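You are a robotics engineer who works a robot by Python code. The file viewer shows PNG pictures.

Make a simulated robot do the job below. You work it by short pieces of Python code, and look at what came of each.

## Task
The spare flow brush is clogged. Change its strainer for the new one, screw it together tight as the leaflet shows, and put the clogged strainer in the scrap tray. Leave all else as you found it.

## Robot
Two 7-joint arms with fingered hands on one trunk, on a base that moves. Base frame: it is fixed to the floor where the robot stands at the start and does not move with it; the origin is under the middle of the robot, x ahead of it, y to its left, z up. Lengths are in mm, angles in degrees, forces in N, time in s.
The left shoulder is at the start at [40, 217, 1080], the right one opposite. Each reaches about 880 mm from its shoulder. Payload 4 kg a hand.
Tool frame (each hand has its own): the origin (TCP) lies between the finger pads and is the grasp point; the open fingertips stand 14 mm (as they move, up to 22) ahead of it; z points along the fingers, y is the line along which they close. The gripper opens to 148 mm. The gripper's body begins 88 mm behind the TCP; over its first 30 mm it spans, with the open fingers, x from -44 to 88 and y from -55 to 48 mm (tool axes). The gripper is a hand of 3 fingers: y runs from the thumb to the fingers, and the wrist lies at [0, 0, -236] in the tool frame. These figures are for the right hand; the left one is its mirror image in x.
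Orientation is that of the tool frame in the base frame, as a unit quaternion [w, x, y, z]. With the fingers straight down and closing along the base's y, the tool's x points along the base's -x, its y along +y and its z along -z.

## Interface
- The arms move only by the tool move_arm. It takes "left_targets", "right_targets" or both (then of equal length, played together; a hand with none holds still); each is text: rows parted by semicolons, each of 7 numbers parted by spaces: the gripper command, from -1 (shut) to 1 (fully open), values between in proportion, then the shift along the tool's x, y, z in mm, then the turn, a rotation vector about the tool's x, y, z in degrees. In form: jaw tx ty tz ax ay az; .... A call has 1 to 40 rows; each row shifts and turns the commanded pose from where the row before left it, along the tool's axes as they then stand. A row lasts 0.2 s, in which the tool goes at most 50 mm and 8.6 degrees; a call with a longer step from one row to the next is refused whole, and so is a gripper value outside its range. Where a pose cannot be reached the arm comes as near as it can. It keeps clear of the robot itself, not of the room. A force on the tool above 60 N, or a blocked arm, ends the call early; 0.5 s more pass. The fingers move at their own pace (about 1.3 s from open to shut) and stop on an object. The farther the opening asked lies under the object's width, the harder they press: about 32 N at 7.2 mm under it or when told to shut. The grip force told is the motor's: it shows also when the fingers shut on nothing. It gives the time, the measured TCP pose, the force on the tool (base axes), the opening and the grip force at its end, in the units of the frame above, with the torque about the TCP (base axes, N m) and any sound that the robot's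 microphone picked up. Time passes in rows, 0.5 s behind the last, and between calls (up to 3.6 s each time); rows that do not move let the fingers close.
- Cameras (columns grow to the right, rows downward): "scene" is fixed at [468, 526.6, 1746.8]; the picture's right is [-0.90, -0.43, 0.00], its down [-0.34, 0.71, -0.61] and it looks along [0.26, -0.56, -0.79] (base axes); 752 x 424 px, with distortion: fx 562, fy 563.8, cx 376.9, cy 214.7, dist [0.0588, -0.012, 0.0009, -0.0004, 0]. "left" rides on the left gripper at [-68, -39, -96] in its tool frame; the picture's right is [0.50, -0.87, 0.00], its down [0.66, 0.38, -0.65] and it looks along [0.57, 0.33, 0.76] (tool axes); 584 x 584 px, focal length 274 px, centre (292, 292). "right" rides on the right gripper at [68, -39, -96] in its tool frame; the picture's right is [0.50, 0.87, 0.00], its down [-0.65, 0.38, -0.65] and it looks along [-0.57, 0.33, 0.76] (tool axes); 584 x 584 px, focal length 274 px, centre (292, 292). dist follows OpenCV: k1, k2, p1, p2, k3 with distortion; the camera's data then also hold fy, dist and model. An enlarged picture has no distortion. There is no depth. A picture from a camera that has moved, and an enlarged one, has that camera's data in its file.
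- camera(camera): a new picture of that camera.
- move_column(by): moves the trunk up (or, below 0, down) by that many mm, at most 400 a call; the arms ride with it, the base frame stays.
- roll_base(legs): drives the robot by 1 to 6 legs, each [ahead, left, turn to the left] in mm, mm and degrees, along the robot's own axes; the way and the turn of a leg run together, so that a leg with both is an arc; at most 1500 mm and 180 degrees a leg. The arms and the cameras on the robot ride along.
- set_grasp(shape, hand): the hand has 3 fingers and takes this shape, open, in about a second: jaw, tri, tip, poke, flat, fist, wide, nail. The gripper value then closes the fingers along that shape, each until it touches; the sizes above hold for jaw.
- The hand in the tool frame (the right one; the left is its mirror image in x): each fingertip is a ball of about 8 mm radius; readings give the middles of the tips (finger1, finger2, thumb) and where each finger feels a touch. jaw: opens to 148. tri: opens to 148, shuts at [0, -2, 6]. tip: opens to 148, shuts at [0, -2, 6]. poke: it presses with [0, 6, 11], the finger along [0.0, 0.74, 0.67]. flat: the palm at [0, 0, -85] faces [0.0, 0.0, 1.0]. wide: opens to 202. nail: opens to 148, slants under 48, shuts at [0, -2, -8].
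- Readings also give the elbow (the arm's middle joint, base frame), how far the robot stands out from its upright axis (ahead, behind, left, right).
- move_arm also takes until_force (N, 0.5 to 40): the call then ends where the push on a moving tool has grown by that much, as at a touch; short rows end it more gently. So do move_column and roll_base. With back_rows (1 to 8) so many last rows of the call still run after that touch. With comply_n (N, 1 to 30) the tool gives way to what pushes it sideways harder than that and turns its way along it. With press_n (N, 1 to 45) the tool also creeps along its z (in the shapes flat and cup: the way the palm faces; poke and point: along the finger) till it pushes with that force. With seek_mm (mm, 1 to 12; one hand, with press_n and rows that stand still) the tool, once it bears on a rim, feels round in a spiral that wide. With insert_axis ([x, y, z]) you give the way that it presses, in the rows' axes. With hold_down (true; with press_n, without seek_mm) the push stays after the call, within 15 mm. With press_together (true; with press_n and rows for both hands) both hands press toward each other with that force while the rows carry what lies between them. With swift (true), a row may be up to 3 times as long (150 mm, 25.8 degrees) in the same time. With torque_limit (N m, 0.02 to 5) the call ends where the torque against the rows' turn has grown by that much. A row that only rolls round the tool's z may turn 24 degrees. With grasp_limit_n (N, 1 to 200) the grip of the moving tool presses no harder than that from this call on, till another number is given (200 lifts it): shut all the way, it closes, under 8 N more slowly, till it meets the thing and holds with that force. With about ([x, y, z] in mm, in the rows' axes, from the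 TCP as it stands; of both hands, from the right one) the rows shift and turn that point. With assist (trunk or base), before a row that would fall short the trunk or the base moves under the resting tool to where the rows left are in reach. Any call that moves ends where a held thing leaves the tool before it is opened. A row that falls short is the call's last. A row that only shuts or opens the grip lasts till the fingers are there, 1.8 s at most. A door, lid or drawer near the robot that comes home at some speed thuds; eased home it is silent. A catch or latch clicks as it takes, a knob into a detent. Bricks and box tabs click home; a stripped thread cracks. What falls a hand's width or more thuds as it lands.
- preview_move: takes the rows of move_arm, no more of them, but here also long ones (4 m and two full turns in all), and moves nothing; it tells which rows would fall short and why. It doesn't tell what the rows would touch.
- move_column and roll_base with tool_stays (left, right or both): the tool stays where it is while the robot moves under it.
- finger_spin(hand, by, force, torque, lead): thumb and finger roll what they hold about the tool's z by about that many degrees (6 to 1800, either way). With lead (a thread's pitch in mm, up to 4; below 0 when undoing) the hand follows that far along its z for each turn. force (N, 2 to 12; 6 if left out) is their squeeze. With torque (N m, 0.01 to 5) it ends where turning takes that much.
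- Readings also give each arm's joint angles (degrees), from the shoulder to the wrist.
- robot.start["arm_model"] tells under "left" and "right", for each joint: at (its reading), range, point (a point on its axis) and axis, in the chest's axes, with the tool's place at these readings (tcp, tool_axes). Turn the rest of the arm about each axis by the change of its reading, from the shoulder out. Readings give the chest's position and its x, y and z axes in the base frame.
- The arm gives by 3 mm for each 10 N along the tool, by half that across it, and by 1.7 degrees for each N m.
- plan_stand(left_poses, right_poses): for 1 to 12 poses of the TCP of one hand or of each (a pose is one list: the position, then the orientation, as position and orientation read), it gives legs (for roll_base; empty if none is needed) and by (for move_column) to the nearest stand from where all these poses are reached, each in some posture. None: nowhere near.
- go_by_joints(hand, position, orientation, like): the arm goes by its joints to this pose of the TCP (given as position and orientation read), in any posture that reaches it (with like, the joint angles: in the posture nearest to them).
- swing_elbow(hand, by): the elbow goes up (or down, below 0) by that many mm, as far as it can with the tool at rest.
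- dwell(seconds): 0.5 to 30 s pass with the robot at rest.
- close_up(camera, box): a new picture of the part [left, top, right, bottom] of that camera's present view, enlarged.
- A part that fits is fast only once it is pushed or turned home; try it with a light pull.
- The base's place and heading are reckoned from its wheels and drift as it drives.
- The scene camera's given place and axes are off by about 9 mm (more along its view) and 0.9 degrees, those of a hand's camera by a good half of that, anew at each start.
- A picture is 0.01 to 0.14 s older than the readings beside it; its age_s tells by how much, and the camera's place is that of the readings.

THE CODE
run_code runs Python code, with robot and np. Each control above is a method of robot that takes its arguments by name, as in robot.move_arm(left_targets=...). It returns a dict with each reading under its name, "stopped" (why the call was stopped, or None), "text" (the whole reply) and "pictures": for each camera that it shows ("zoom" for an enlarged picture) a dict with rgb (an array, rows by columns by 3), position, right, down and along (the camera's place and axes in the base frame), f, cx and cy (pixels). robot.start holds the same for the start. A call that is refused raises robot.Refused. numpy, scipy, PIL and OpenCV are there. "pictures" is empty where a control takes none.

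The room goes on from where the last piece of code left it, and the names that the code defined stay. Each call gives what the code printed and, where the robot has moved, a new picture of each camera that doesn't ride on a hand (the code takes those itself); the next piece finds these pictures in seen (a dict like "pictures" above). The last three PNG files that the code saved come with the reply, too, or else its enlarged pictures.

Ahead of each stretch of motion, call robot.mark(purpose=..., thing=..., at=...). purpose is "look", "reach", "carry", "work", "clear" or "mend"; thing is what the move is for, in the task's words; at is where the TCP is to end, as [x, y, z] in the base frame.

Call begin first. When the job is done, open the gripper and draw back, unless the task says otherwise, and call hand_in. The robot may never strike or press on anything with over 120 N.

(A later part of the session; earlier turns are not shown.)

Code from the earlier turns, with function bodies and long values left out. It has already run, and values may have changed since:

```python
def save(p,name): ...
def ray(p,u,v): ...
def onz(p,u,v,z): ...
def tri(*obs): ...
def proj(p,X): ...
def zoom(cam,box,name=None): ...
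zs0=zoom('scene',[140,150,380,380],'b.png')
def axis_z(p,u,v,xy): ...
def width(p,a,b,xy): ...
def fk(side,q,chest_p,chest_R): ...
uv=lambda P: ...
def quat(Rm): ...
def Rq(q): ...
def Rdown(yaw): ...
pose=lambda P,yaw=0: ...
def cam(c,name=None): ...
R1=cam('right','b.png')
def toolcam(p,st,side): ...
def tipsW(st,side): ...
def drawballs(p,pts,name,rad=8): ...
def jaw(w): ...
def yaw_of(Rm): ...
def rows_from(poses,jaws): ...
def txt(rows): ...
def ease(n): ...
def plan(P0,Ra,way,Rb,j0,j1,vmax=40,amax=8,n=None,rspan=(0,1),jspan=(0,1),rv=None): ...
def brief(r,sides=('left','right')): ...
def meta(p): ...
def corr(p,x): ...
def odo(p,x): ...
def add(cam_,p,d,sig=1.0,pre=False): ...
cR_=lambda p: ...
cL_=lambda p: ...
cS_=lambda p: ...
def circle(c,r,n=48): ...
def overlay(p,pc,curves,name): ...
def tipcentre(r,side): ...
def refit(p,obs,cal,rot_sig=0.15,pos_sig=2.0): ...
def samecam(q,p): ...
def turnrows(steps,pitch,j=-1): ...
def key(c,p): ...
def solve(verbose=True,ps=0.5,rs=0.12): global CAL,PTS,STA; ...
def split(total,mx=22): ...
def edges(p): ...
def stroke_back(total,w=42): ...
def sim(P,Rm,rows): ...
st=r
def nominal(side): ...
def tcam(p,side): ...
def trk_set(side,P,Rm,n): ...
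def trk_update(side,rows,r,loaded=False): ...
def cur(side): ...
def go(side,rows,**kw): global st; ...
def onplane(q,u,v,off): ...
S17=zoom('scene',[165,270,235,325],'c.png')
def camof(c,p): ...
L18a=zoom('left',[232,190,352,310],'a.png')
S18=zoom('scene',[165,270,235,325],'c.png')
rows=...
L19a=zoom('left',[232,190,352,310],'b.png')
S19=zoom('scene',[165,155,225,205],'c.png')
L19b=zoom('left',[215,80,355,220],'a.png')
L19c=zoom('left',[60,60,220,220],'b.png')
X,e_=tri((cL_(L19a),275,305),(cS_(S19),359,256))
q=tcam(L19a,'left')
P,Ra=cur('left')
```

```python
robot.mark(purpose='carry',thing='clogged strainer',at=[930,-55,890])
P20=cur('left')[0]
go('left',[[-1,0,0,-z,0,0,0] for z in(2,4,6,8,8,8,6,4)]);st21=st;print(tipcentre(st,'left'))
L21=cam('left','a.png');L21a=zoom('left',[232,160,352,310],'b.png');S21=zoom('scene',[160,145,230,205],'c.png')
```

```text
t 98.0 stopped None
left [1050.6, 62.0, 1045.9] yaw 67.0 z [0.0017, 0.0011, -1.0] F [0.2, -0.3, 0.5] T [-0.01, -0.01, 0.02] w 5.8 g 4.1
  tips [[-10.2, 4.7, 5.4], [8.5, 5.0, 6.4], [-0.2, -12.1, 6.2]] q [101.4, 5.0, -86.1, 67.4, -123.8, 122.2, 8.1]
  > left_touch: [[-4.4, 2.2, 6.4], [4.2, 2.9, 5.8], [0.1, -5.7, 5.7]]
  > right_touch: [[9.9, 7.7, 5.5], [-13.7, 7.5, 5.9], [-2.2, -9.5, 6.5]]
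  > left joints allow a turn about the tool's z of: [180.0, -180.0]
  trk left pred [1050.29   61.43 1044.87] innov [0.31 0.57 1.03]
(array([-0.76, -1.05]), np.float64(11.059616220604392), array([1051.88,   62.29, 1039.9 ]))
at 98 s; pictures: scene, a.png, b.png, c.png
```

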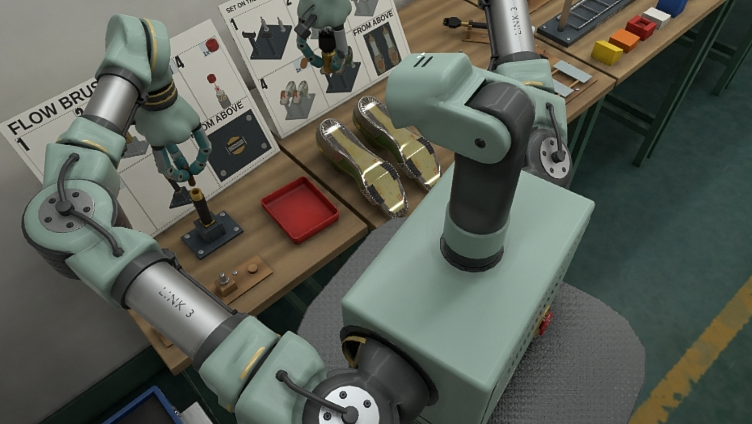

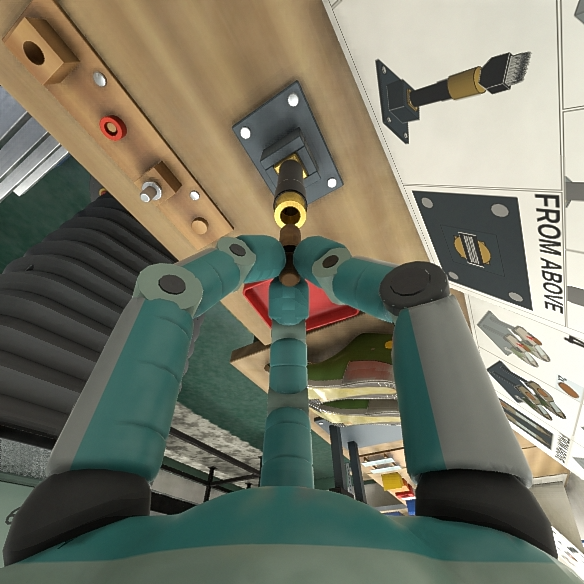

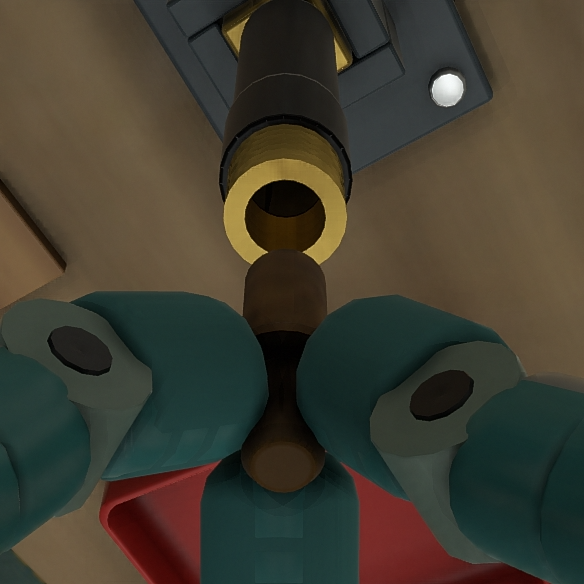

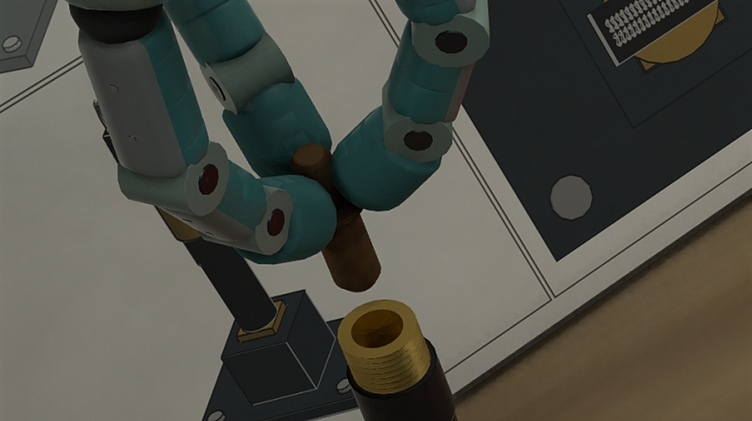

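```python
St=zoom('scene',[250,168,350,252],'a.png')
for (a,b) in [((377,97),(256,226)),((456,47),(216,183)),((520,113),(265,127)),((441,163),(310,178))]:
    print(tri((cS_(zs0),*a),(cR_(R1),*b)))
print('R pos',st['right_position'])
```

```text
(array([1005.8 ,  -45.42,  856.35]), [2.25, 2.25])
(array([ 944.26, -128.7 ,  880.68]), [1.33, 1.33])
(array([838.51, -76.19, 875.73]), [0.05, 0.05])
(array([884.59,  14.96, 872.33]), [0.62, 0.62])
R pos [934.1, -253.9, 1090.0]
at 98 s; pictures: a.png
```

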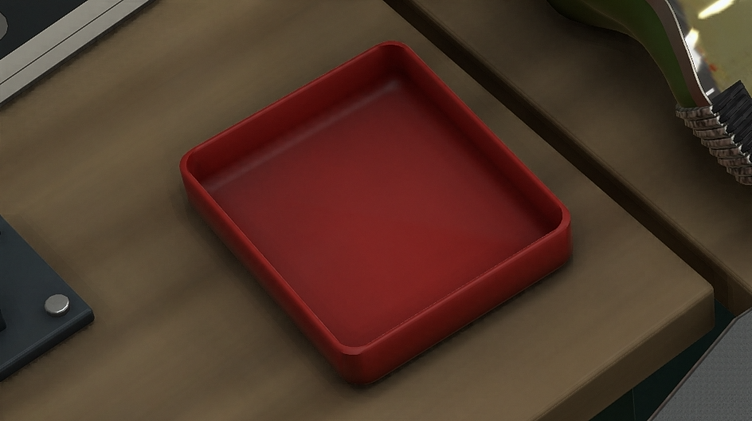

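```python
q=cS_(St)
b=onz(q,362,386,850);zr=axis_z(q,352,353,b[:2])[0][2];print(b,zr)
cs=np.array([onz(q,*p,zr) for p in[(183,160),(392,42),(568,214),(352,353)]]);print(cs);TC=cs.mean(0);print(TC)
P,Ra=cur('left')
goal=[TC[0]+3,TC[1]+8,903]
rows=plan(P,Ra,[[1010,20,1050],[goal[0],goal[1],1000],goal],Rdown(55),-1,-1,vmax=38)
print(sim(P,Ra,rows));print(robot.preview_move(left_targets=txt(rows))['text'])
```

```text
[886.8   14.49 850.  ] 872.3294620298284
[[ 997.91  -41.09  872.33]
 [ 951.81 -131.99  872.33]
 [ 842.86  -79.52  872.33]
 [ 887.74   15.25  872.33]]
[920.08 -59.34 872.33]
[[1043.71   54.85 1045.4 ]
 [1030.18   41.83 1043.76]
 [1009.95   23.22 1037.14]
 [ 987.15    3.02 1024.47]
 [ 966.    -15.27 1006.99]
 [ 947.52  -30.96  984.65]
 [ 933.22  -42.94  957.5 ]
 [ 925.62  -49.24  931.05]
 [ 923.36  -51.11  912.43]
 [ 923.08  -51.34  903.  ]]
every row is in reach
left fingertips at the last pose, as now bent (base frame): [[923.0, -42.0, 897.0], [913.0, -56.0, 897.0], [932.0, -59.0, 897.0]]
at 98 s; pictures: scene
```

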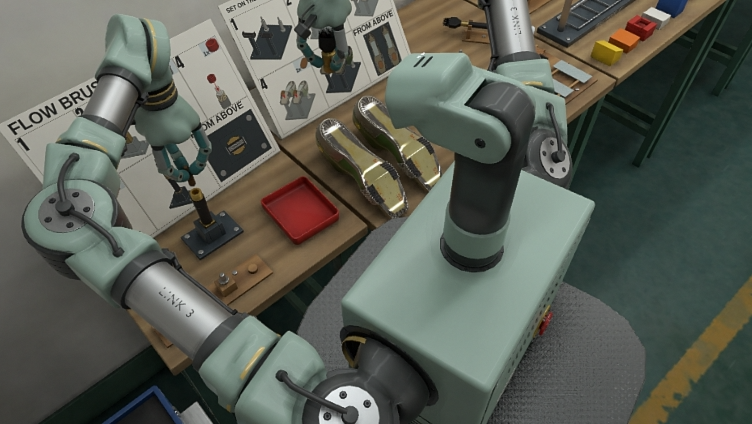

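```python
robot.mark(purpose='carry',thing='clogged strainer',at=[923,-51,898])
rows=plan(P,Ra,[[1010,20,1050],[goal[0],goal[1],1000],[goal[0],goal[1],905]],Rdown(67),-1,-1,vmax=38)
go('left',rows)
go('left',[[-1,0,0,3,0,0,0]]*3,until_force=1.5);st22=st
S22=zoom('scene',[250,168,350,252],'a.png');L22=cam('left','b.png')
```

```text
t 100.3 stopped None
left [921.9, -51.8, 905.7] yaw 67.0 z [0.0017, 0.0011, -1.0] F [0.1, 0.5, -1.0] T [0.03, 0.02, 0.0] w 5.8 g 4.1
  tips [[-10.2, 4.7, 5.4], [10.1, 5.5, 6.1], [-0.2, -12.1, 6.2]] q [84.3, -9.2, -86.4, 77.4, -134.3, 113.9, 35.6]
  > left_touch: [[-4.7, 1.9, 6.4], [5.3, 1.1, 5.3], [0.1, -5.5, 5.9]]
  > right_touch: [[9.5, 7.9, 5.8], [-14.2, 7.2, 6.5], [-2.3, -10.9, 5.7]]
  > left joints allow a turn about the tool's z of: [210.0, -150.0]
  trk left pred [923.08 -51.34 905.  ] innov [-1.18 -0.46  0.7 ]
t 101.8 stopped stopped in row 3 (left hand): the force on the tool changed by as much as was asked; the commanded pose now lies on the row's line, as far along as the tool got
left [921.8, -51.0, 898.1] yaw 67.0 z [0.0017, 0.0011, -1.0] F [0.3, -0.4, -1.2] T [0.0, -0.04, -0.01] w 6.4 g 3.8
  tips [[-10.2, 4.7, 5.4], [9.5, 4.5, 4.7], [-0.2, -12.1, 6.2]] q [83.7, -9.1, -86.8, 77.3, -134.6, 113.3, 35.7]
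  > left_touch: [[-3.8, 1.1, 6.5], [5.3, 0.9, 6.4], [0.3, -5.9, 6.1]]
  > right_touch: [[10.3, 8.1, 6.1], [-14.4, 7.3, 6.1], [-2.0, -10.1, 6.6]]
  > left joints allow a turn about the tool's z of: [210.0, -150.0]
  > stopped in row 3 (left hand): the force on the tool changed by as much as was asked; the commanded pose now lies on the row's line, as far along as the tool got
  trk left pred [922.85 -51.43 896.14] innov [-1.05  0.43  1.96]
at 102 s; pictures: scene, a.png, b.png
```

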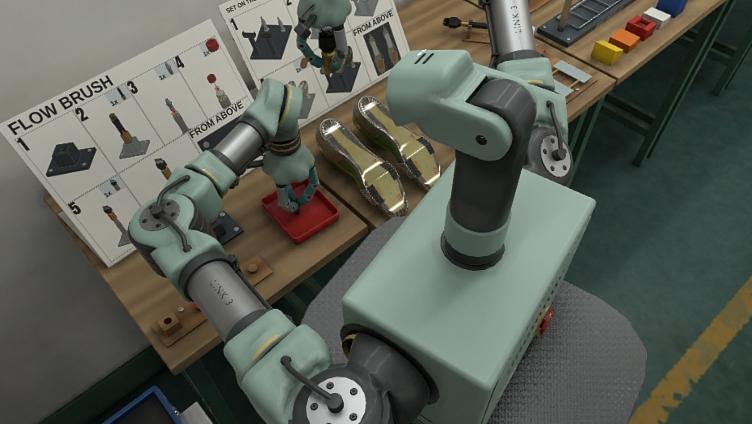

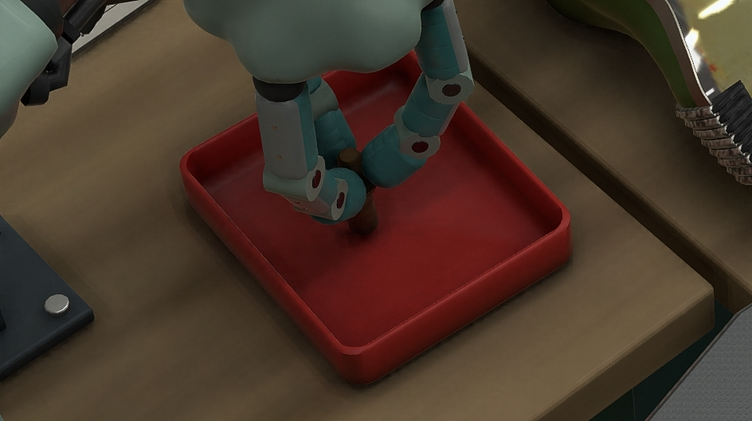

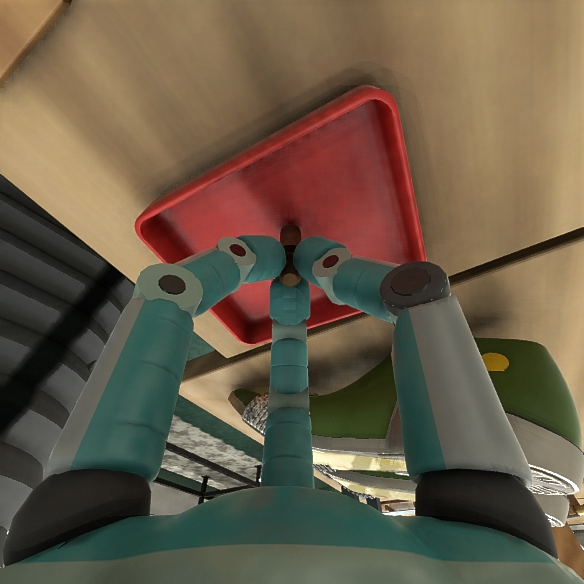

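```python
trk_set('left',[922.5,-51.3,897.8],Rdown(67),3)
robot.mark(purpose='clear',thing='clogged strainer',at=[922.5,-51.3,930])
go('left',[[jaw(36),0,0,0,0,0,0]]*2)
P,Ra=cur('left')
robot.mark(purpose='reach',thing='new strainer',at=[954.3,153.4,900.5])
rows=plan(P,Ra,[[922.5,-51.3,980],[935,20,990],[954.3,153.4,1010],[954.3,153.4,924]],Rdown(67),jaw(36),jaw(24),vmax=40,jspan=(0.3,0.8))
print(sim(P,Ra,rows))
go('left',rows);st23=st
L23=cam('left','a.png');L23a=zoom('left',[232,190,352,310],'b.png');S23=zoom('scene',[190,250,260,305],'c.png')
```

```text
t 103.3 stopped None
left [922.3, -53.7, 898.5] yaw 67.0 z [0.0017, 0.0011, -1.0] F [-0.2, -0.6, -0.5] T [0.02, -0.01, 0.02] w 34.8 g 0.1
  tips [[-22.4, 12.7, 5.8], [22.4, 13.4, 6.3], [1.1, -26.4, 6.1]] q [83.6, -9.2, -86.8, 77.2, -134.6, 113.2, 35.7]
  > left_mean force: [0.06, 0.08, 0.27]
  > right_mean force: [-0.12, -0.11, -0.74]
  > right_touch: [[9.7, 8.1, 6.2], [-13.8, 8.6, 6.6], [-1.6, -9.0, 5.8]]
  > left joints allow a turn about the tool's z of: [210.0, -150.0]
  trk left pred [922.5 -51.3 897.8] innov [-0.2 -2.4  0.7]
[[922.55 -51.29 908.98]
 [923.42 -46.15 930.34]
 [926.6  -26.9  956.64]
 [931.96   6.48 974.84]
 [937.78  43.64 983.17]
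 [943.62  81.72 983.86]
 [949.19 118.75 975.15]
 [952.98 144.37 955.25]
 [954.17 152.5  934.98]
 [954.3  153.4  924.  ]]
t 105.9 stopped None
left [953.3, 154.0, 925.5] yaw 67.0 z [0.0017, 0.0011, -1.0] F [-0.2, -0.8, 0.3] T [-0.04, 0.04, 0.01] w 23.5 g 0.0
  tips [[-16.9, 9.8, 6.7], [16.3, 10.1, 5.9], [0.2, -19.7, 5.8]] q [87.1, 23.5, -84.2, 109.3, -130.6, 117.1, 33.2]
  > right_touch: [[10.2, 8.6, 6.4], [-14.7, 7.5, 5.9], [-2.0, -10.2, 5.6]]
  > left joints allow a turn about the tool's z of: [220.0, -160.0]
  trk left pred [954.3 153.4 924. ] innov [-1.   0.6  1.5]
at 106 s; pictures: scene, a.png, b.png, c.png
```

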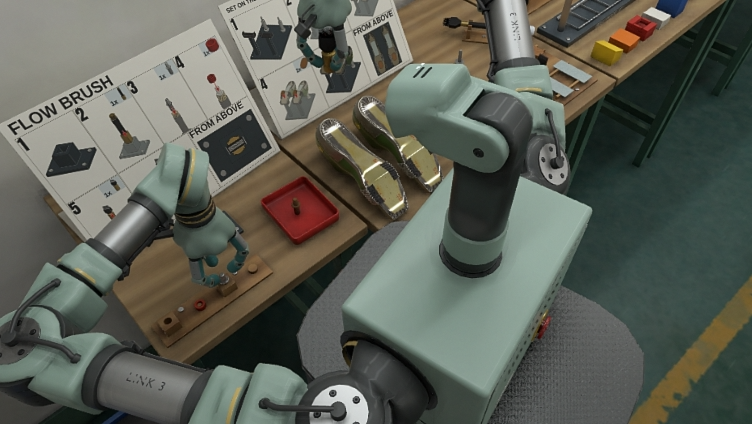

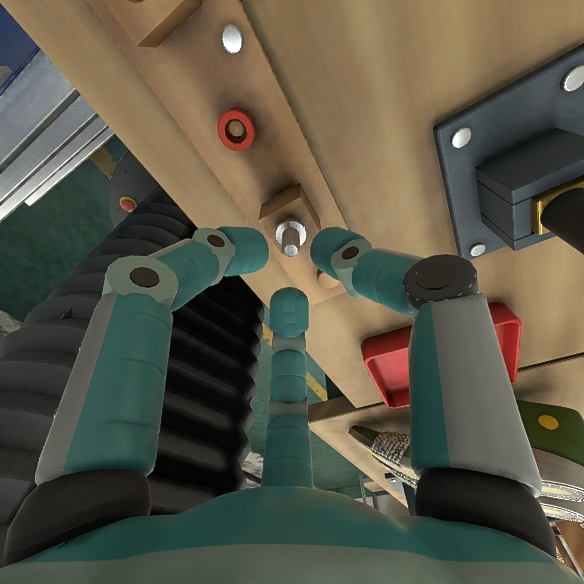

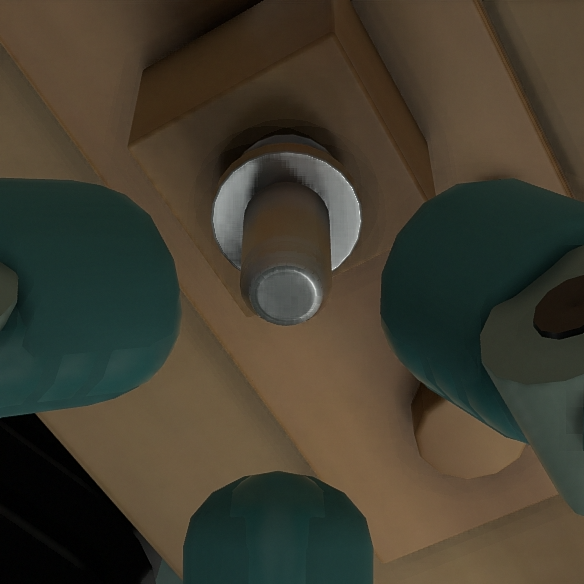

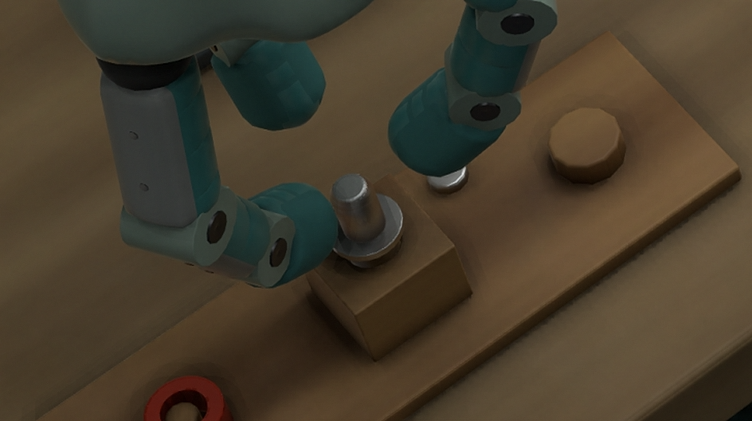

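```python
go('left',[[jaw(22),-0.1,-0.5,5,0,0,0],[jaw(20),-0.1,-0.5,8,0,0,0],[jaw(20),0,-0.2,7,0,0,0],[jaw(20),0,0,4,0,0,0],[-1,0,0,0,0,0,0],[-1,0,0,0,0,0,0]],grasp_limit_n=4);st24=st;print(tipcentre(st,'left'))
L24a=zoom('left',[232,190,352,310],'b.png');S24=zoom('scene',[190,250,260,305],'c.png')
```

```text
t 108.2 stopped None
left [955.1, 153.3, 900.3] yaw 67.0 z [0.0017, 0.0011, -1.0] F [-0.3, -0.4, -0.6] T [0.0, 0.01, -0.01] w 6.6 g 4.5
  tips [[-10.5, 6.2, 6.2], [8.8, 4.8, 5.2], [-0.2, -11.1, 6.5]] q [84.5, 23.4, -85.5, 108.7, -132.4, 114.9, 33.7]
  > left_mean force: [-0.38, -0.07, -0.18]
  > left_touch: [[-4.9, 3.4, 6.5], [4.0, 2.7, 6.9], [-0.8, -4.3, 5.8]]
  > right_mean force: [0.37, -0.11, -0.57]
  > right_touch: [[10.2, 7.1, 6.3], [-14.0, 8.0, 6.1], [-2.0, -10.4, 5.7]]
  > left joints allow a turn about the tool's z of: [220.0, -160.0]
  trk left pred [955.29 153.24 900.3 ] innov [-0.19  0.06 -0.  ]
(array([-1.25, -0.01]), np.float64(11.140833162979726), array([955.61, 154.45, 894.34]))
at 108 s; pictures: scene, b.png, c.png
```

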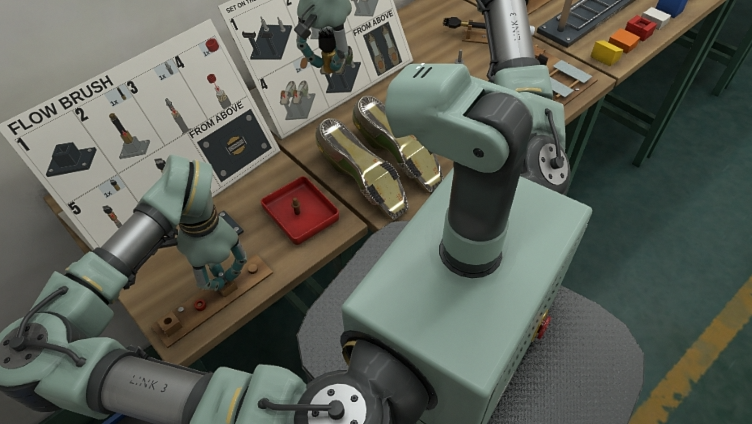

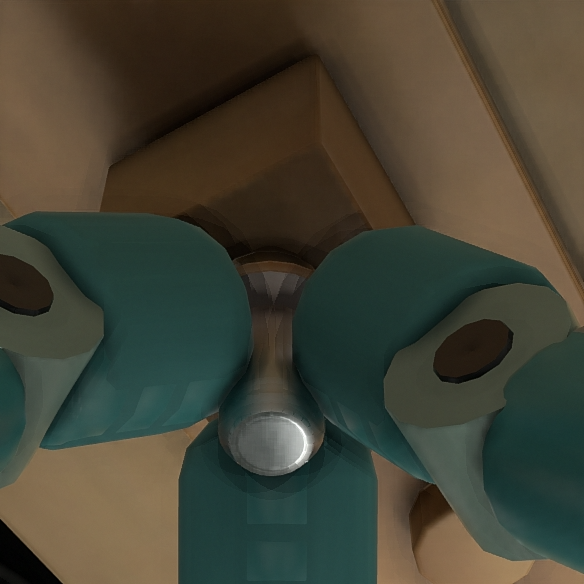

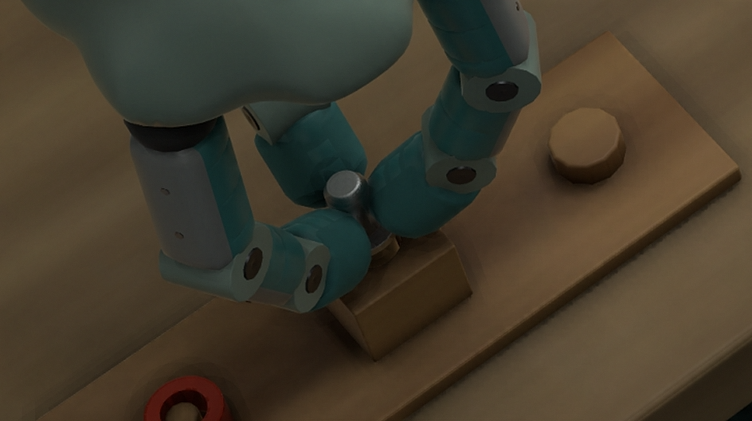

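```python
robot.mark(purpose='carry',thing='new strainer',at=[1050.4,61.5,999])
P,Ra=cur('left')
r1=[[-1,0,0,-z,0,0,0] for z in(2,5,8,11)]
P1=P+np.array([0,0,26])
r2=plan(P1,Ra,[P1+np.array([0,0,90]),[975,135,1085],[1050.4,61.5,1095],[1050.4,61.5,1040]],Rdown(67),-1,-1,vmax=32)
rows=r1+r2;print(sim(P,Ra,rows))
go('left',rows);st25=st;print(tipcentre(st,'left'))
L25=cam('left','a.png');L25a=zoom('left',[232,160,352,310],'b.png');S25=zoom('scene',[160,145,230,205],'c.png')
```

```text
[[ 955.25  153.25  902.3 ]
 [ 955.25  153.25  907.3 ]
 [ 955.24  153.25  915.3 ]
 [ 955.24  153.24  926.3 ]
 [ 955.3   153.18  934.72]
 [ 955.9   152.62  951.54]
 [ 958.25  150.41  976.57]
 [ 963.92  145.04 1004.95]
 [ 973.61  135.77 1031.12]
 [ 987.83  122.1  1052.87]
 [1006.14  104.43 1067.45]
 [1026.92   84.3  1071.62]
 [1043.49   68.2  1062.51]
 [1049.66   62.19 1048.34]
 [1050.38   61.49 1040.  ]]
t 111.7 stopped None
left [1050.7, 61.0, 1039.5] yaw 67.0 z [0.0017, 0.0011, -1.0] F [-0.6, 0.2, -0.2] T [-0.04, 0.01, 0.01] w 6.5 g 4.5
  tips [[-10.5, 6.2, 6.2], [8.8, 4.8, 5.2], [-0.2, -11.1, 6.5]] q [103.2, 5.0, -88.5, 66.7, -120.3, 120.4, 8.4]
  > left_touch: [[-5.4, 3.1, 6.7], [4.1, 3.4, 6.7], [-0.5, -5.0, 5.6]]
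  > right_touch: [[10.0, 8.3, 6.1], [-13.5, 8.0, 6.3], [-2.1, -10.4, 6.4]]
  > left joints allow a turn about the tool's z of: [180.0, -180.0]
  trk left pred [1050.38   61.49 1040.  ] innov [ 0.32 -0.49 -0.5 ]
(array([-1.25, -0.01]), np.float64(11.140833162979726), array([1051.21,   62.15, 1033.54]))
at 112 s; pictures: scene, a.png, b.png, c.png
```

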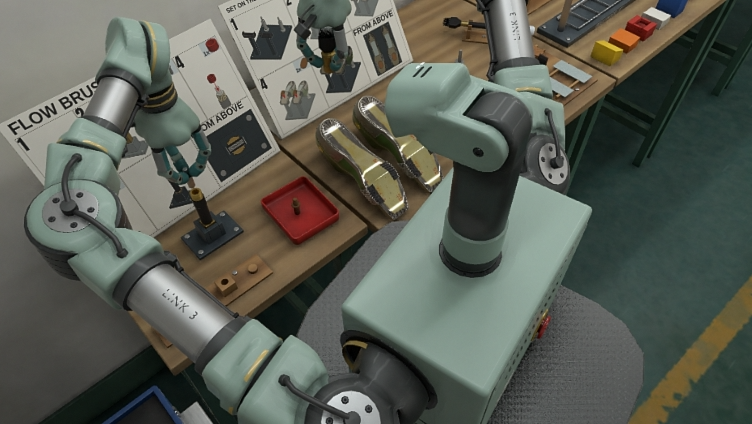

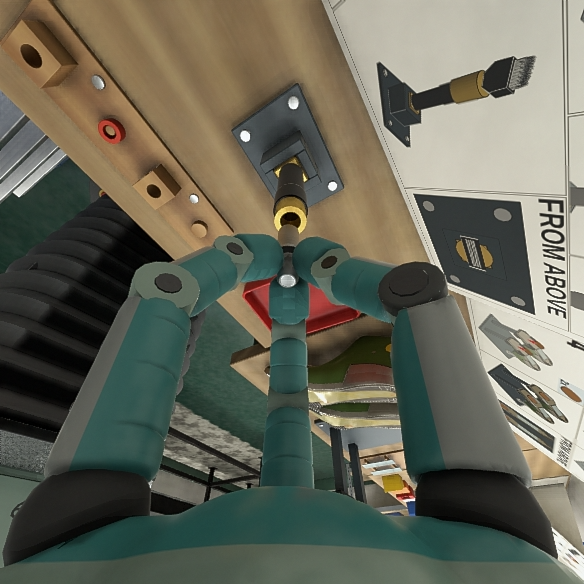

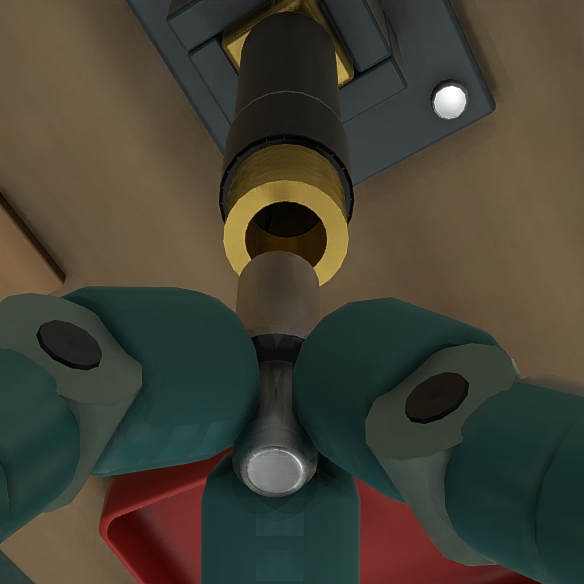

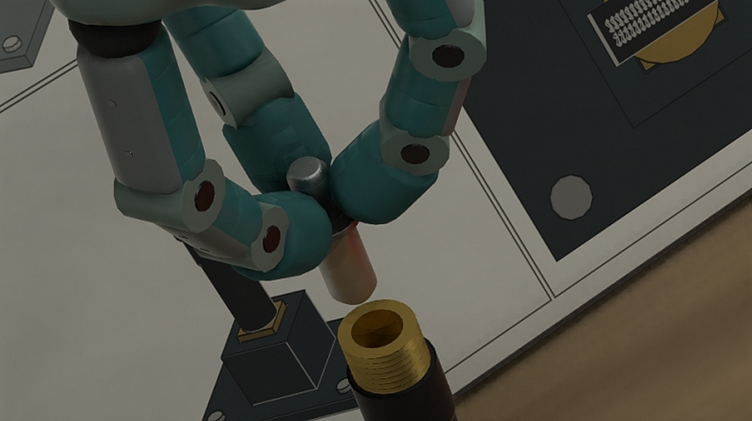

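```python
L25b=zoom('left',[215,80,355,220],'c.png')
qL=cL_(L25a);qS=cS_(S25)
B,e1=tri((qL,286,238),(qS,377,328));Tp,e2=tri((qL,274,470),(qS,305,169));print('bore',B,e1,'top',Tp,e2)
print('bore dia',np.linalg.norm(onz(qL,245,238,B[2])-onz(qL,327,238,B[2])))
# reference: old strainer at st21
B0,e1=tri((cL_(L21a),285,216),(cS_(S21),377,328));T0,e2=tri((cL_(L21a),282,466),(cS_(S21),311,157));print('ref bore',B0,e1,'top',T0,e2,'off',T0-B0)
print('now off',Tp-B)
bot=Tp-[0,0,45]
S25b=zoom('scene',[178,168,214,202]);qS2=cS_(S25b)
cv=[circle(B,6.5),circle(Tp,3.5),circle(bot+[0,0,1],6),circle(Tp-[0,0,17],8.7)]
overlay(L25a,qL,cv,'a.png');overlay(S25b,qS2,cv,'b.png')
```

```text
bore [1051.34   60.71  981.16] [0.39, 0.39] top [1052.11   62.57 1042.27] [0.44, 0.44]
bore dia 13.072570561852002
ref bore [1050.87   61.63  981.79] [0.09, 0.09] top [1050.45   61.25 1045.51] [0.08, 0.08] off [-0.42 -0.37 63.72]
now off [ 0.77  1.86 61.11]
at 112 s; pictures: c.png, a.png, b.png
```

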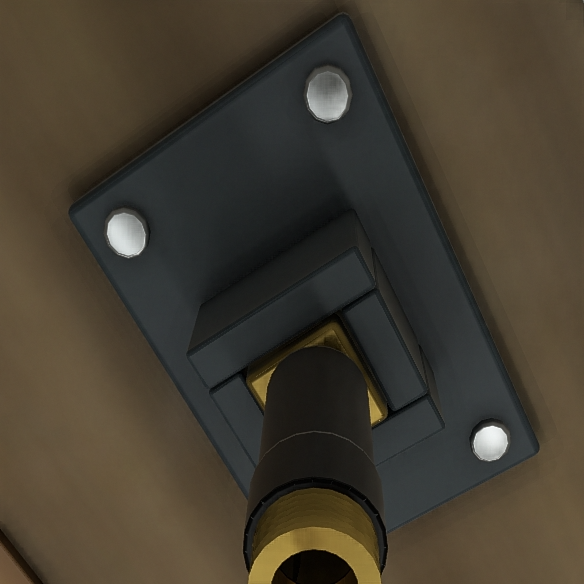

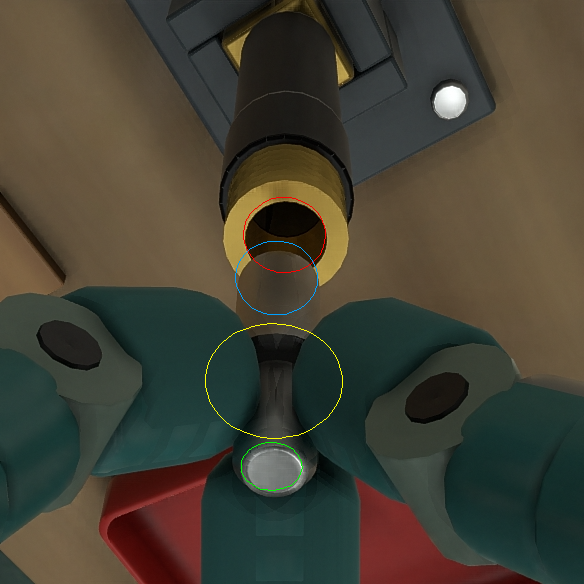

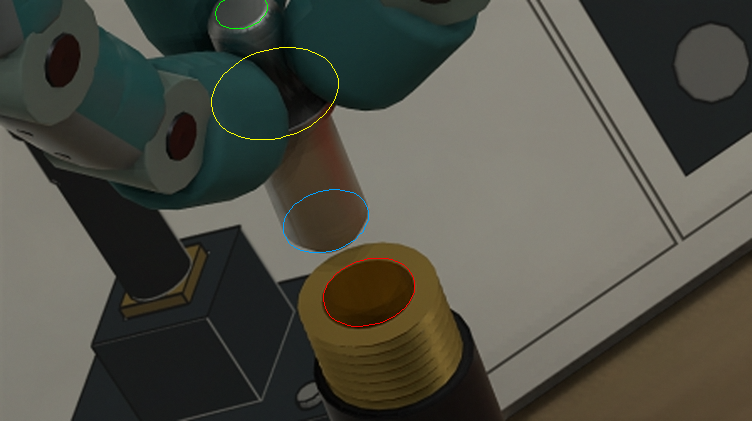

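```python
P,Ra=cur('left')
rows=plan(P,Ra,[P+np.array([-0.8,-1.9,-11])],Ra,-1,-1,n=3)
go('left',rows);st26=st
L26a=zoom('left',[232,160,352,310],'b.png');S26=zoom('scene',[178,168,214,202],'c.png');S26b=zoom('scene',[160,145,230,205],'a.png')
```

```text
t 112.7 stopped None
left [1051.4, 60.3, 1029.3] yaw 67.0 z [0.0017, 0.0011, -1.0] F [-0.1, -0.5, -0.2] T [-0.01, -0.03, 0.0] w 6.5 g 4.2
  tips [[-10.5, 6.2, 6.2], [8.8, 4.8, 5.2], [-0.2, -11.1, 6.5]] q [101.4, 4.9, -87.2, 67.3, -122.6, 120.7, 8.8]
  > left_touch: [[-5.2, 2.9, 5.8], [4.3, 2.9, 6.7], [-1.6, -6.0, 5.3]]
  > right_touch: [[10.3, 8.5, 6.5], [-13.3, 8.8, 5.8], [-2.6, -9.2, 5.9]]
  > left joints allow a turn about the tool's z of: [180.0, -180.0]
  trk left pred [1049.65   59.49 1028.9 ] innov [1.75 0.81 0.4 ]
at 113 s; pictures: scene, b.png, c.png, a.png
```

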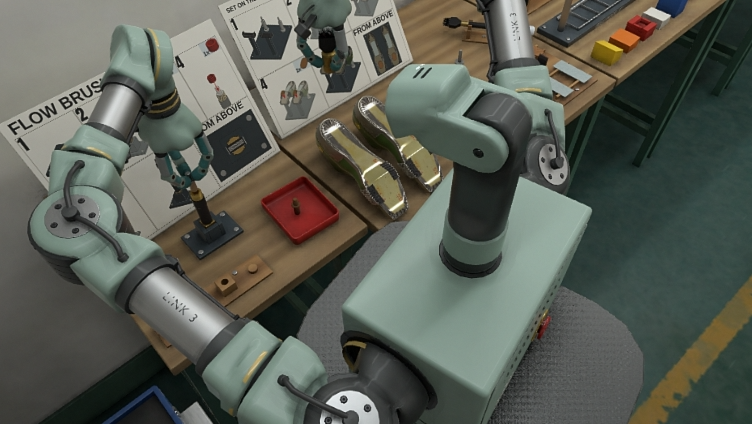

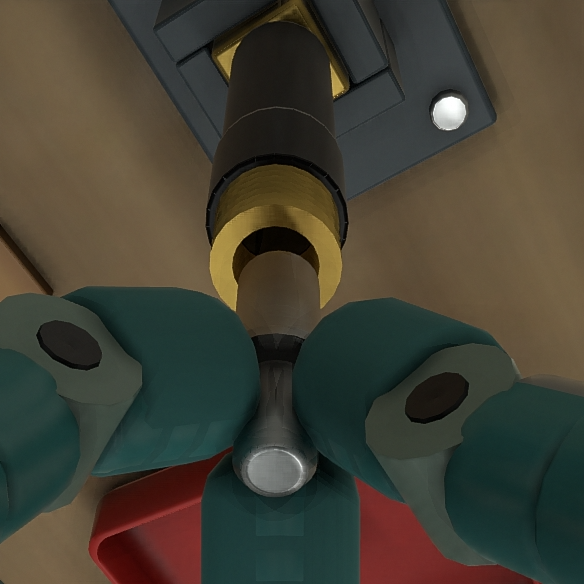

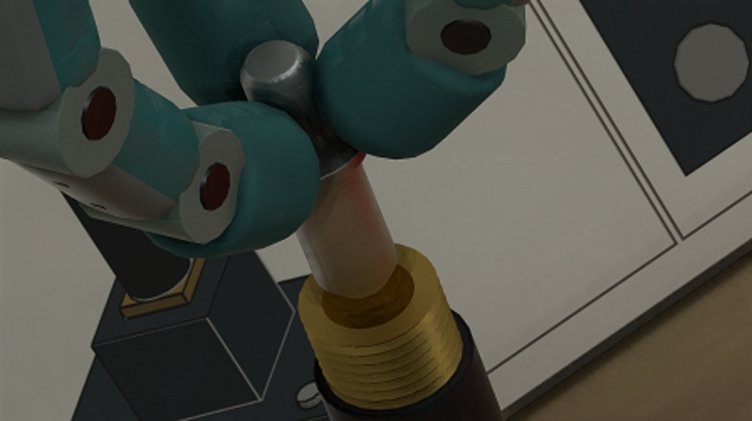

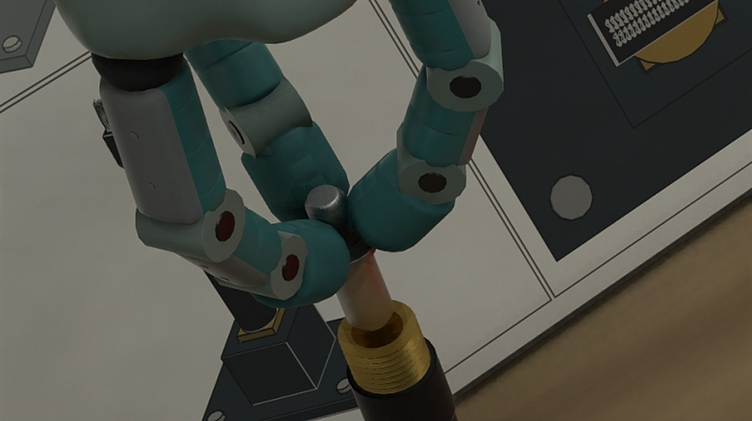

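```python
robot.mark(purpose='carry',thing='new strainer',at=[1050,60,998])
go('left',[[-1,-0.15,0.26,2,0,0,0]]+[[-1,0,0,z,0,0,0] for z in(2,3,4,5,5,4,3,2,2,1)],until_force=2.5);st27=st
L27a=zoom('left',[232,190,352,310],'b.png');S27=zoom('scene',[178,168,214,202],'c.png')
```

```text
t 115.1 stopped None
left [1048.0, 61.2, 996.9] yaw 67.0 z [0.0017, 0.0011, -1.0] F [-0.3, -0.2, 0.9] T [0.04, 0.01, 0.03] w 6.5 g 3.9
  tips [[-10.5, 6.2, 6.2], [8.8, 4.8, 5.2], [-0.2, -11.1, 6.5]] q [98.0, 5.6, -87.3, 69.8, -123.8, 118.0, 11.8]
  > left_touch: [[-4.6, 3.1, 6.6], [4.9, 3.0, 7.2], [-1.0, -4.2, 5.8]]
  > right_touch: [[9.7, 7.5, 5.8], [-14.4, 7.9, 6.0], [-1.9, -9.1, 5.9]]
  > left joints allow a turn about the tool's z of: [180.0, -180.0]
  trk left pred [1049.84   59.91  995.98] innov [-1.84  1.29  0.92]
at 115 s; pictures: scene, b.png, c.png
```

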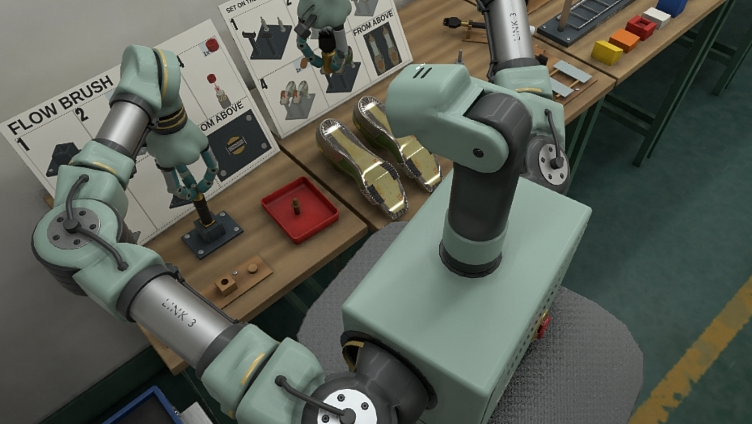

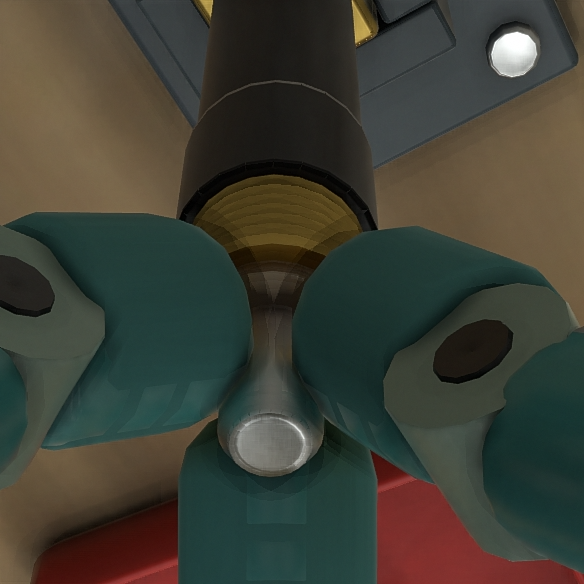

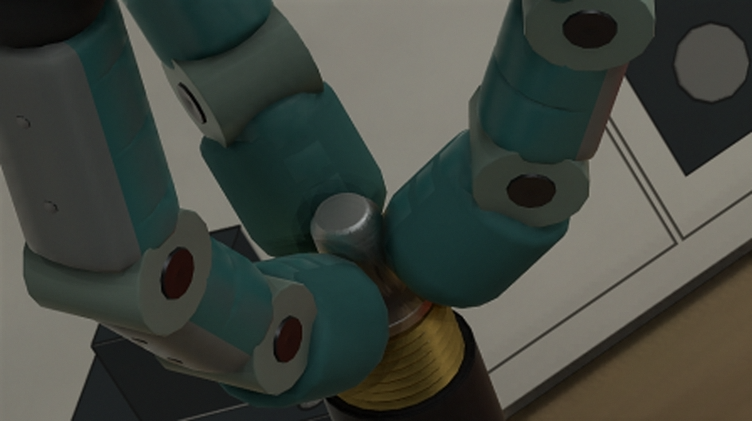

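```python
robot.mark(purpose='clear',thing='new strainer',at=[1050,60,1030])
go('left',[[jaw(26),0,0,0,0,0,0]]*2)
P,Ra=cur('left')
robot.mark(purpose='reach',thing='red ring',at=[976.2,204.9,870.5])
rows=plan(P,Ra,[P+np.array([0,0,100]),[1020,120,1090],[976.2,204.9,1050],[976.2,204.9,970],[976.2,204.9,886]],Rdown(67),jaw(26),jaw(31),vmax=40)
print(sim(P,Ra,rows))
go('left',rows);st28=st
L28=cam('left');L28a=zoom('left',[232,190,352,310],'a.png');S28=zoom('scene',[165,270,235,325],'b.png');S28b=zoom('scene',[178,168,214,202],'c.png')
```

```text
t 116.5 stopped None
left [1050.1, 60.7, 996.4] yaw 67.0 z [0.0017, 0.0011, -1.0] F [0.9, -0.5, -0.3] T [0.01, -0.03, -0.02] w 25.6 g 0.2
  tips [[-18.6, 9.6, 5.6], [17.7, 11.0, 6.1], [0.3, -21.3, 5.2]] q [97.9, 5.5, -87.3, 69.5, -123.8, 117.9, 11.7]
  > left_mean force: [0.19, 0.21, 0.76]
  > right_mean force: [0.25, -0.05, -0.79]
  > right_touch: [[10.4, 7.6, 6.3], [-14.1, 8.1, 5.6], [-2.2, -9.7, 5.7]]
  > left joints allow a turn about the tool's z of: [180.0, -180.0]
  trk left pred [1049.47   60.16  996.16] innov [0.63 0.54 0.24]
[[1049.43   60.61 1007.62]
 [1047.75   63.99 1030.1 ]
 [1039.6    80.25 1058.41]
 [1022.47  114.2  1066.91]
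 [1005.62  147.39 1053.21]
 [ 992.02  174.04 1027.  ]
 [ 982.77  192.12  992.76]
 [ 977.92  201.55  954.32]
 [ 976.42  204.47  920.25]
 [ 976.21  204.88  897.42]
 [ 976.2   204.9   886.  ]]
t 119.9 stopped None
left [975.3, 205.6, 886.3] yaw 67.0 z [0.0017, 0.0011, -1.0] F [-0.3, 0.6, -0.6] T [-0.02, -0.03, -0.02] w 29.1 g 0.1
  tips [[-19.6, 11.0, 5.5], [20.2, 11.8, 6.0], [-0.9, -23.0, 6.3]] q [83.5, 31.2, -87.5, 109.6, -131.8, 110.9, 29.2]
  > right_touch: [[10.4, 8.6, 5.3], [-14.3, 8.1, 6.4], [-2.2, -9.9, 6.3]]
  > left joints allow a turn about the tool's z of: [210.0, -170.0]
  trk left pred [976.2 204.9 886. ] innov [-0.9  0.7  0.3]
at 120 s; pictures: scene, a.png, b.png, c.png
```

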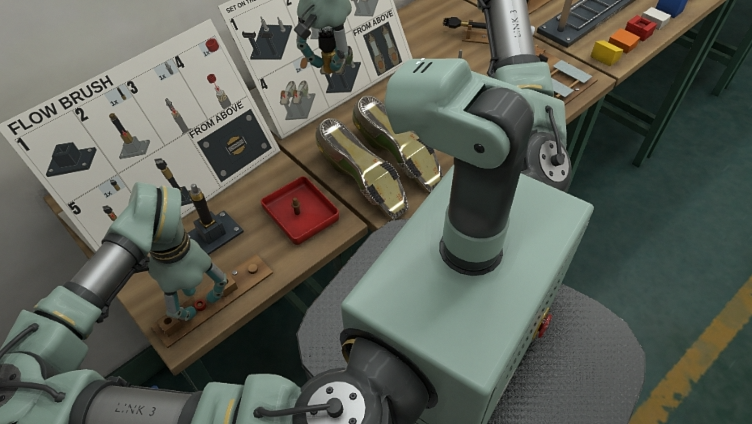

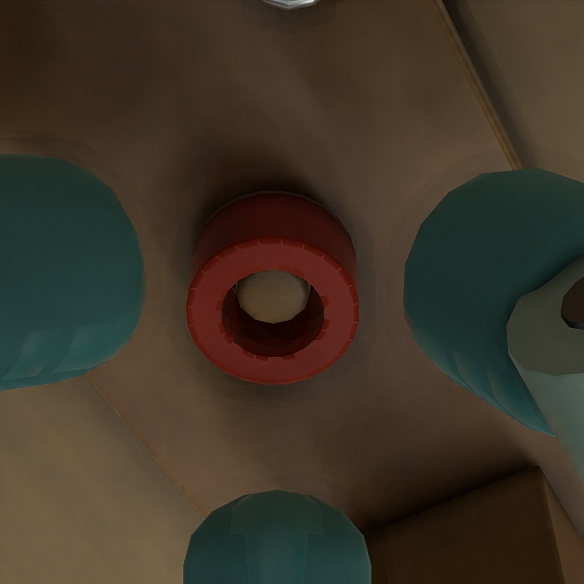

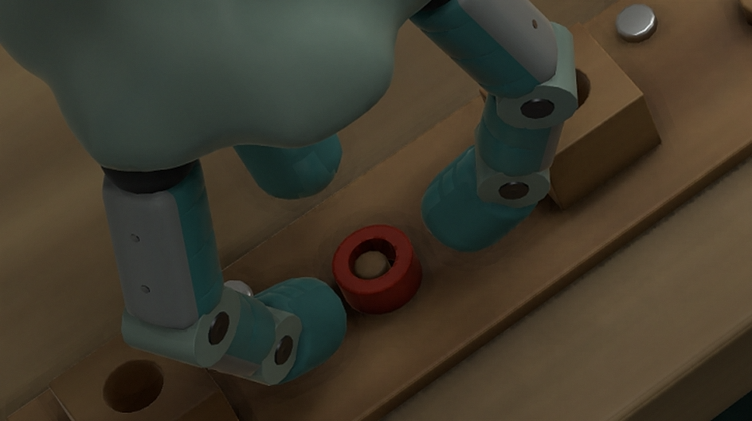

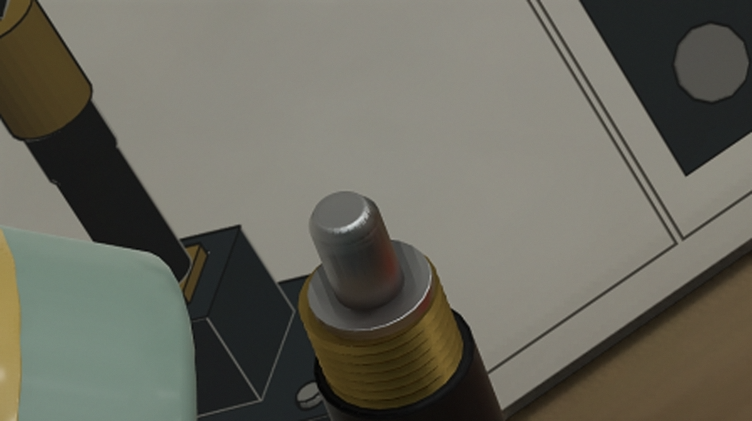

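```python
qL=cL_(L28a);qS=cS_(S28)
X,e_=tri((qL,273,313),(qS,373,255));print(X,e_,cur('left')[0])
print('scene only, on peg axis: held',axis_z(cS_(S18),369,248,PTS['speg'][:2])[0],'now',axis_z(qS,373,255,PTS['speg'][:2])[0],'st17',axis_z(cS_(S17),345,209,PTS['speg'][:2])[0])
q=tcam(L28a,'left')
for z in(18,19,20,21,22): print(z,onz(q,273,313,z),np.linalg.norm(onz(q,187,313,z)-onz(q,359,313,z)))
q0=tcam(L18a,'left')
for z in(1,2,3): print('held',z,onz(q0,260,431,z),np.linalg.norm(onz(q0,165,431,z)-onz(q0,355,431,z)))
c=onz(q,273,313,20);overlay(L28a,q,[circle(c,9),circle(c+[0,0,10],9)],'a.png')
```

```text
[975.89 203.83 864.72] [0.47, 0.47] [976.02 205.04 886.06]
scene only, on peg axis: held [975.42 203.8  869.14] now [975.37 203.72 865.8 ] st17 [975.86 204.48 887.76]
18 [-1.33 -0.73 18.  ] 17.57455566007397
19 [-0.77 -0.39 19.  ] 17.727654840332317
20 [-0.21 -0.04 20.  ] 17.88075402059068
21 [ 0.35  0.3  21.  ] 18.03385320084903
22 [ 0.91  0.64 22.  ] 18.186952381107385
held 1 [-0.16  1.08  1.  ] 17.76815247283487
held 2 [0.51 1.5  2.  ] 17.949845851935706
held 3 [1.18 1.92 3.  ] 18.13153923103653
at 120 s; pictures: a.png
```

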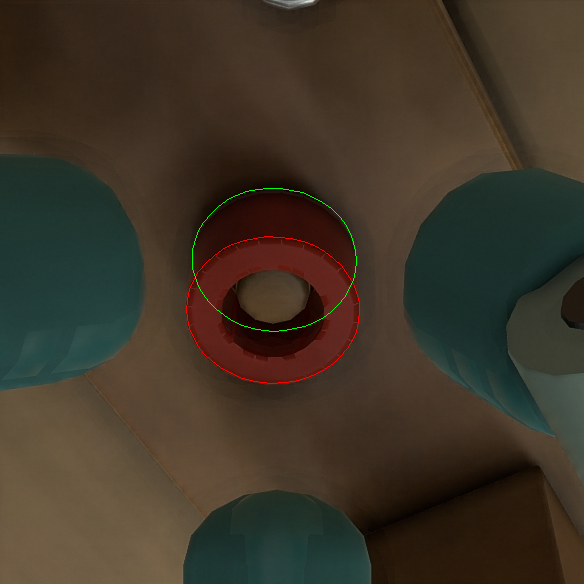

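```python
go('left',[[jaw(28),0,0,z,0,0,0] for z in(4,5,4,2,1.5,1.5)],until_force=3)
go('left',[[jaw(28),0,0,0,0,0,0],[-1,0,0,0,0,0,0],[-1,0,0,0,0,0,0]],press_n=3,grasp_limit_n=4);st29=st;print(tipcentre(st,'left'))
L29a=zoom('left',[232,190,352,310],'a.png');S29=zoom('scene',[165,270,235,325],'b.png')
```

```text
t 121.8 stopped stopped in row 6 (left hand): the force on the tool changed by as much as was asked; the commanded pose now lies on the row's line, as far along as the tool got
left [976.6, 204.7, 870.8] yaw 67.0 z [0.0017, 0.0011, -1.0] F [-0.3, -0.4, 0.6] T [0.02, 0.02, 0.02] w 27.6 g 0.1
  tips [[-18.6, 12.0, 6.2], [18.3, 11.0, 5.9], [0.2, -21.9, 6.2]] q [81.9, 31.1, -88.2, 109.1, -132.9, 109.5, 29.5]
  > left_touch: [[-18.8, 9.2, 14.7], [18.1, 10.5, 15.1], -]
  > right_touch: [[10.2, 8.3, 6.3], [-13.7, 8.1, 5.9], [-2.2, -10.1, 6.2]]
  > left joints allow a turn about the tool's z of: [210.0, -160.0]
  > stopped in row 6 (left hand): the force on the tool changed by as much as was asked; the commanded pose now lies on the row's line, as far along as the tool got
  trk left pred [976.03 205.04 868.06] innov [ 0.57 -0.34  2.74]
t 123.4 stopped None
left [975.5, 204.7, 871.5] yaw 67.0 z [0.0017, 0.0011, -1.0] F [0.0, 0.1, 1.5] T [-0.04, 0.03, 0.0] w 16.0 g 4.3
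  tips [[-14.4, 8.1, 5.6], [11.8, 7.0, 6.7], [0.8, -13.8, 5.5]] q [81.8, 31.2, -88.2, 109.3, -132.9, 109.5, 29.6]
  > left_mean force: [-0.08, -0.26, 1.44]
  > left_touch: [[-7.7, 6.0, 4.8], [8.0, 4.5, 7.2], [0.2, -7.9, 4.8]]
  > right_mean force: [0.0, -0.14, -0.59]
  > right_touch: [[9.8, 8.0, 6.2], [-14.6, 7.3, 5.8], [-2.4, -8.9, 6.5]]
  > left joints allow a turn about the tool's z of: [210.0, -160.0]
  trk left pred [976.6 204.7 870.8] innov [-1.1  0.   0.7]
(array([-1.58,  0.77]), np.float64(14.763637165949536), array([975.42, 206.47, 865.57]))
at 123 s; pictures: scene, a.png, b.png
```

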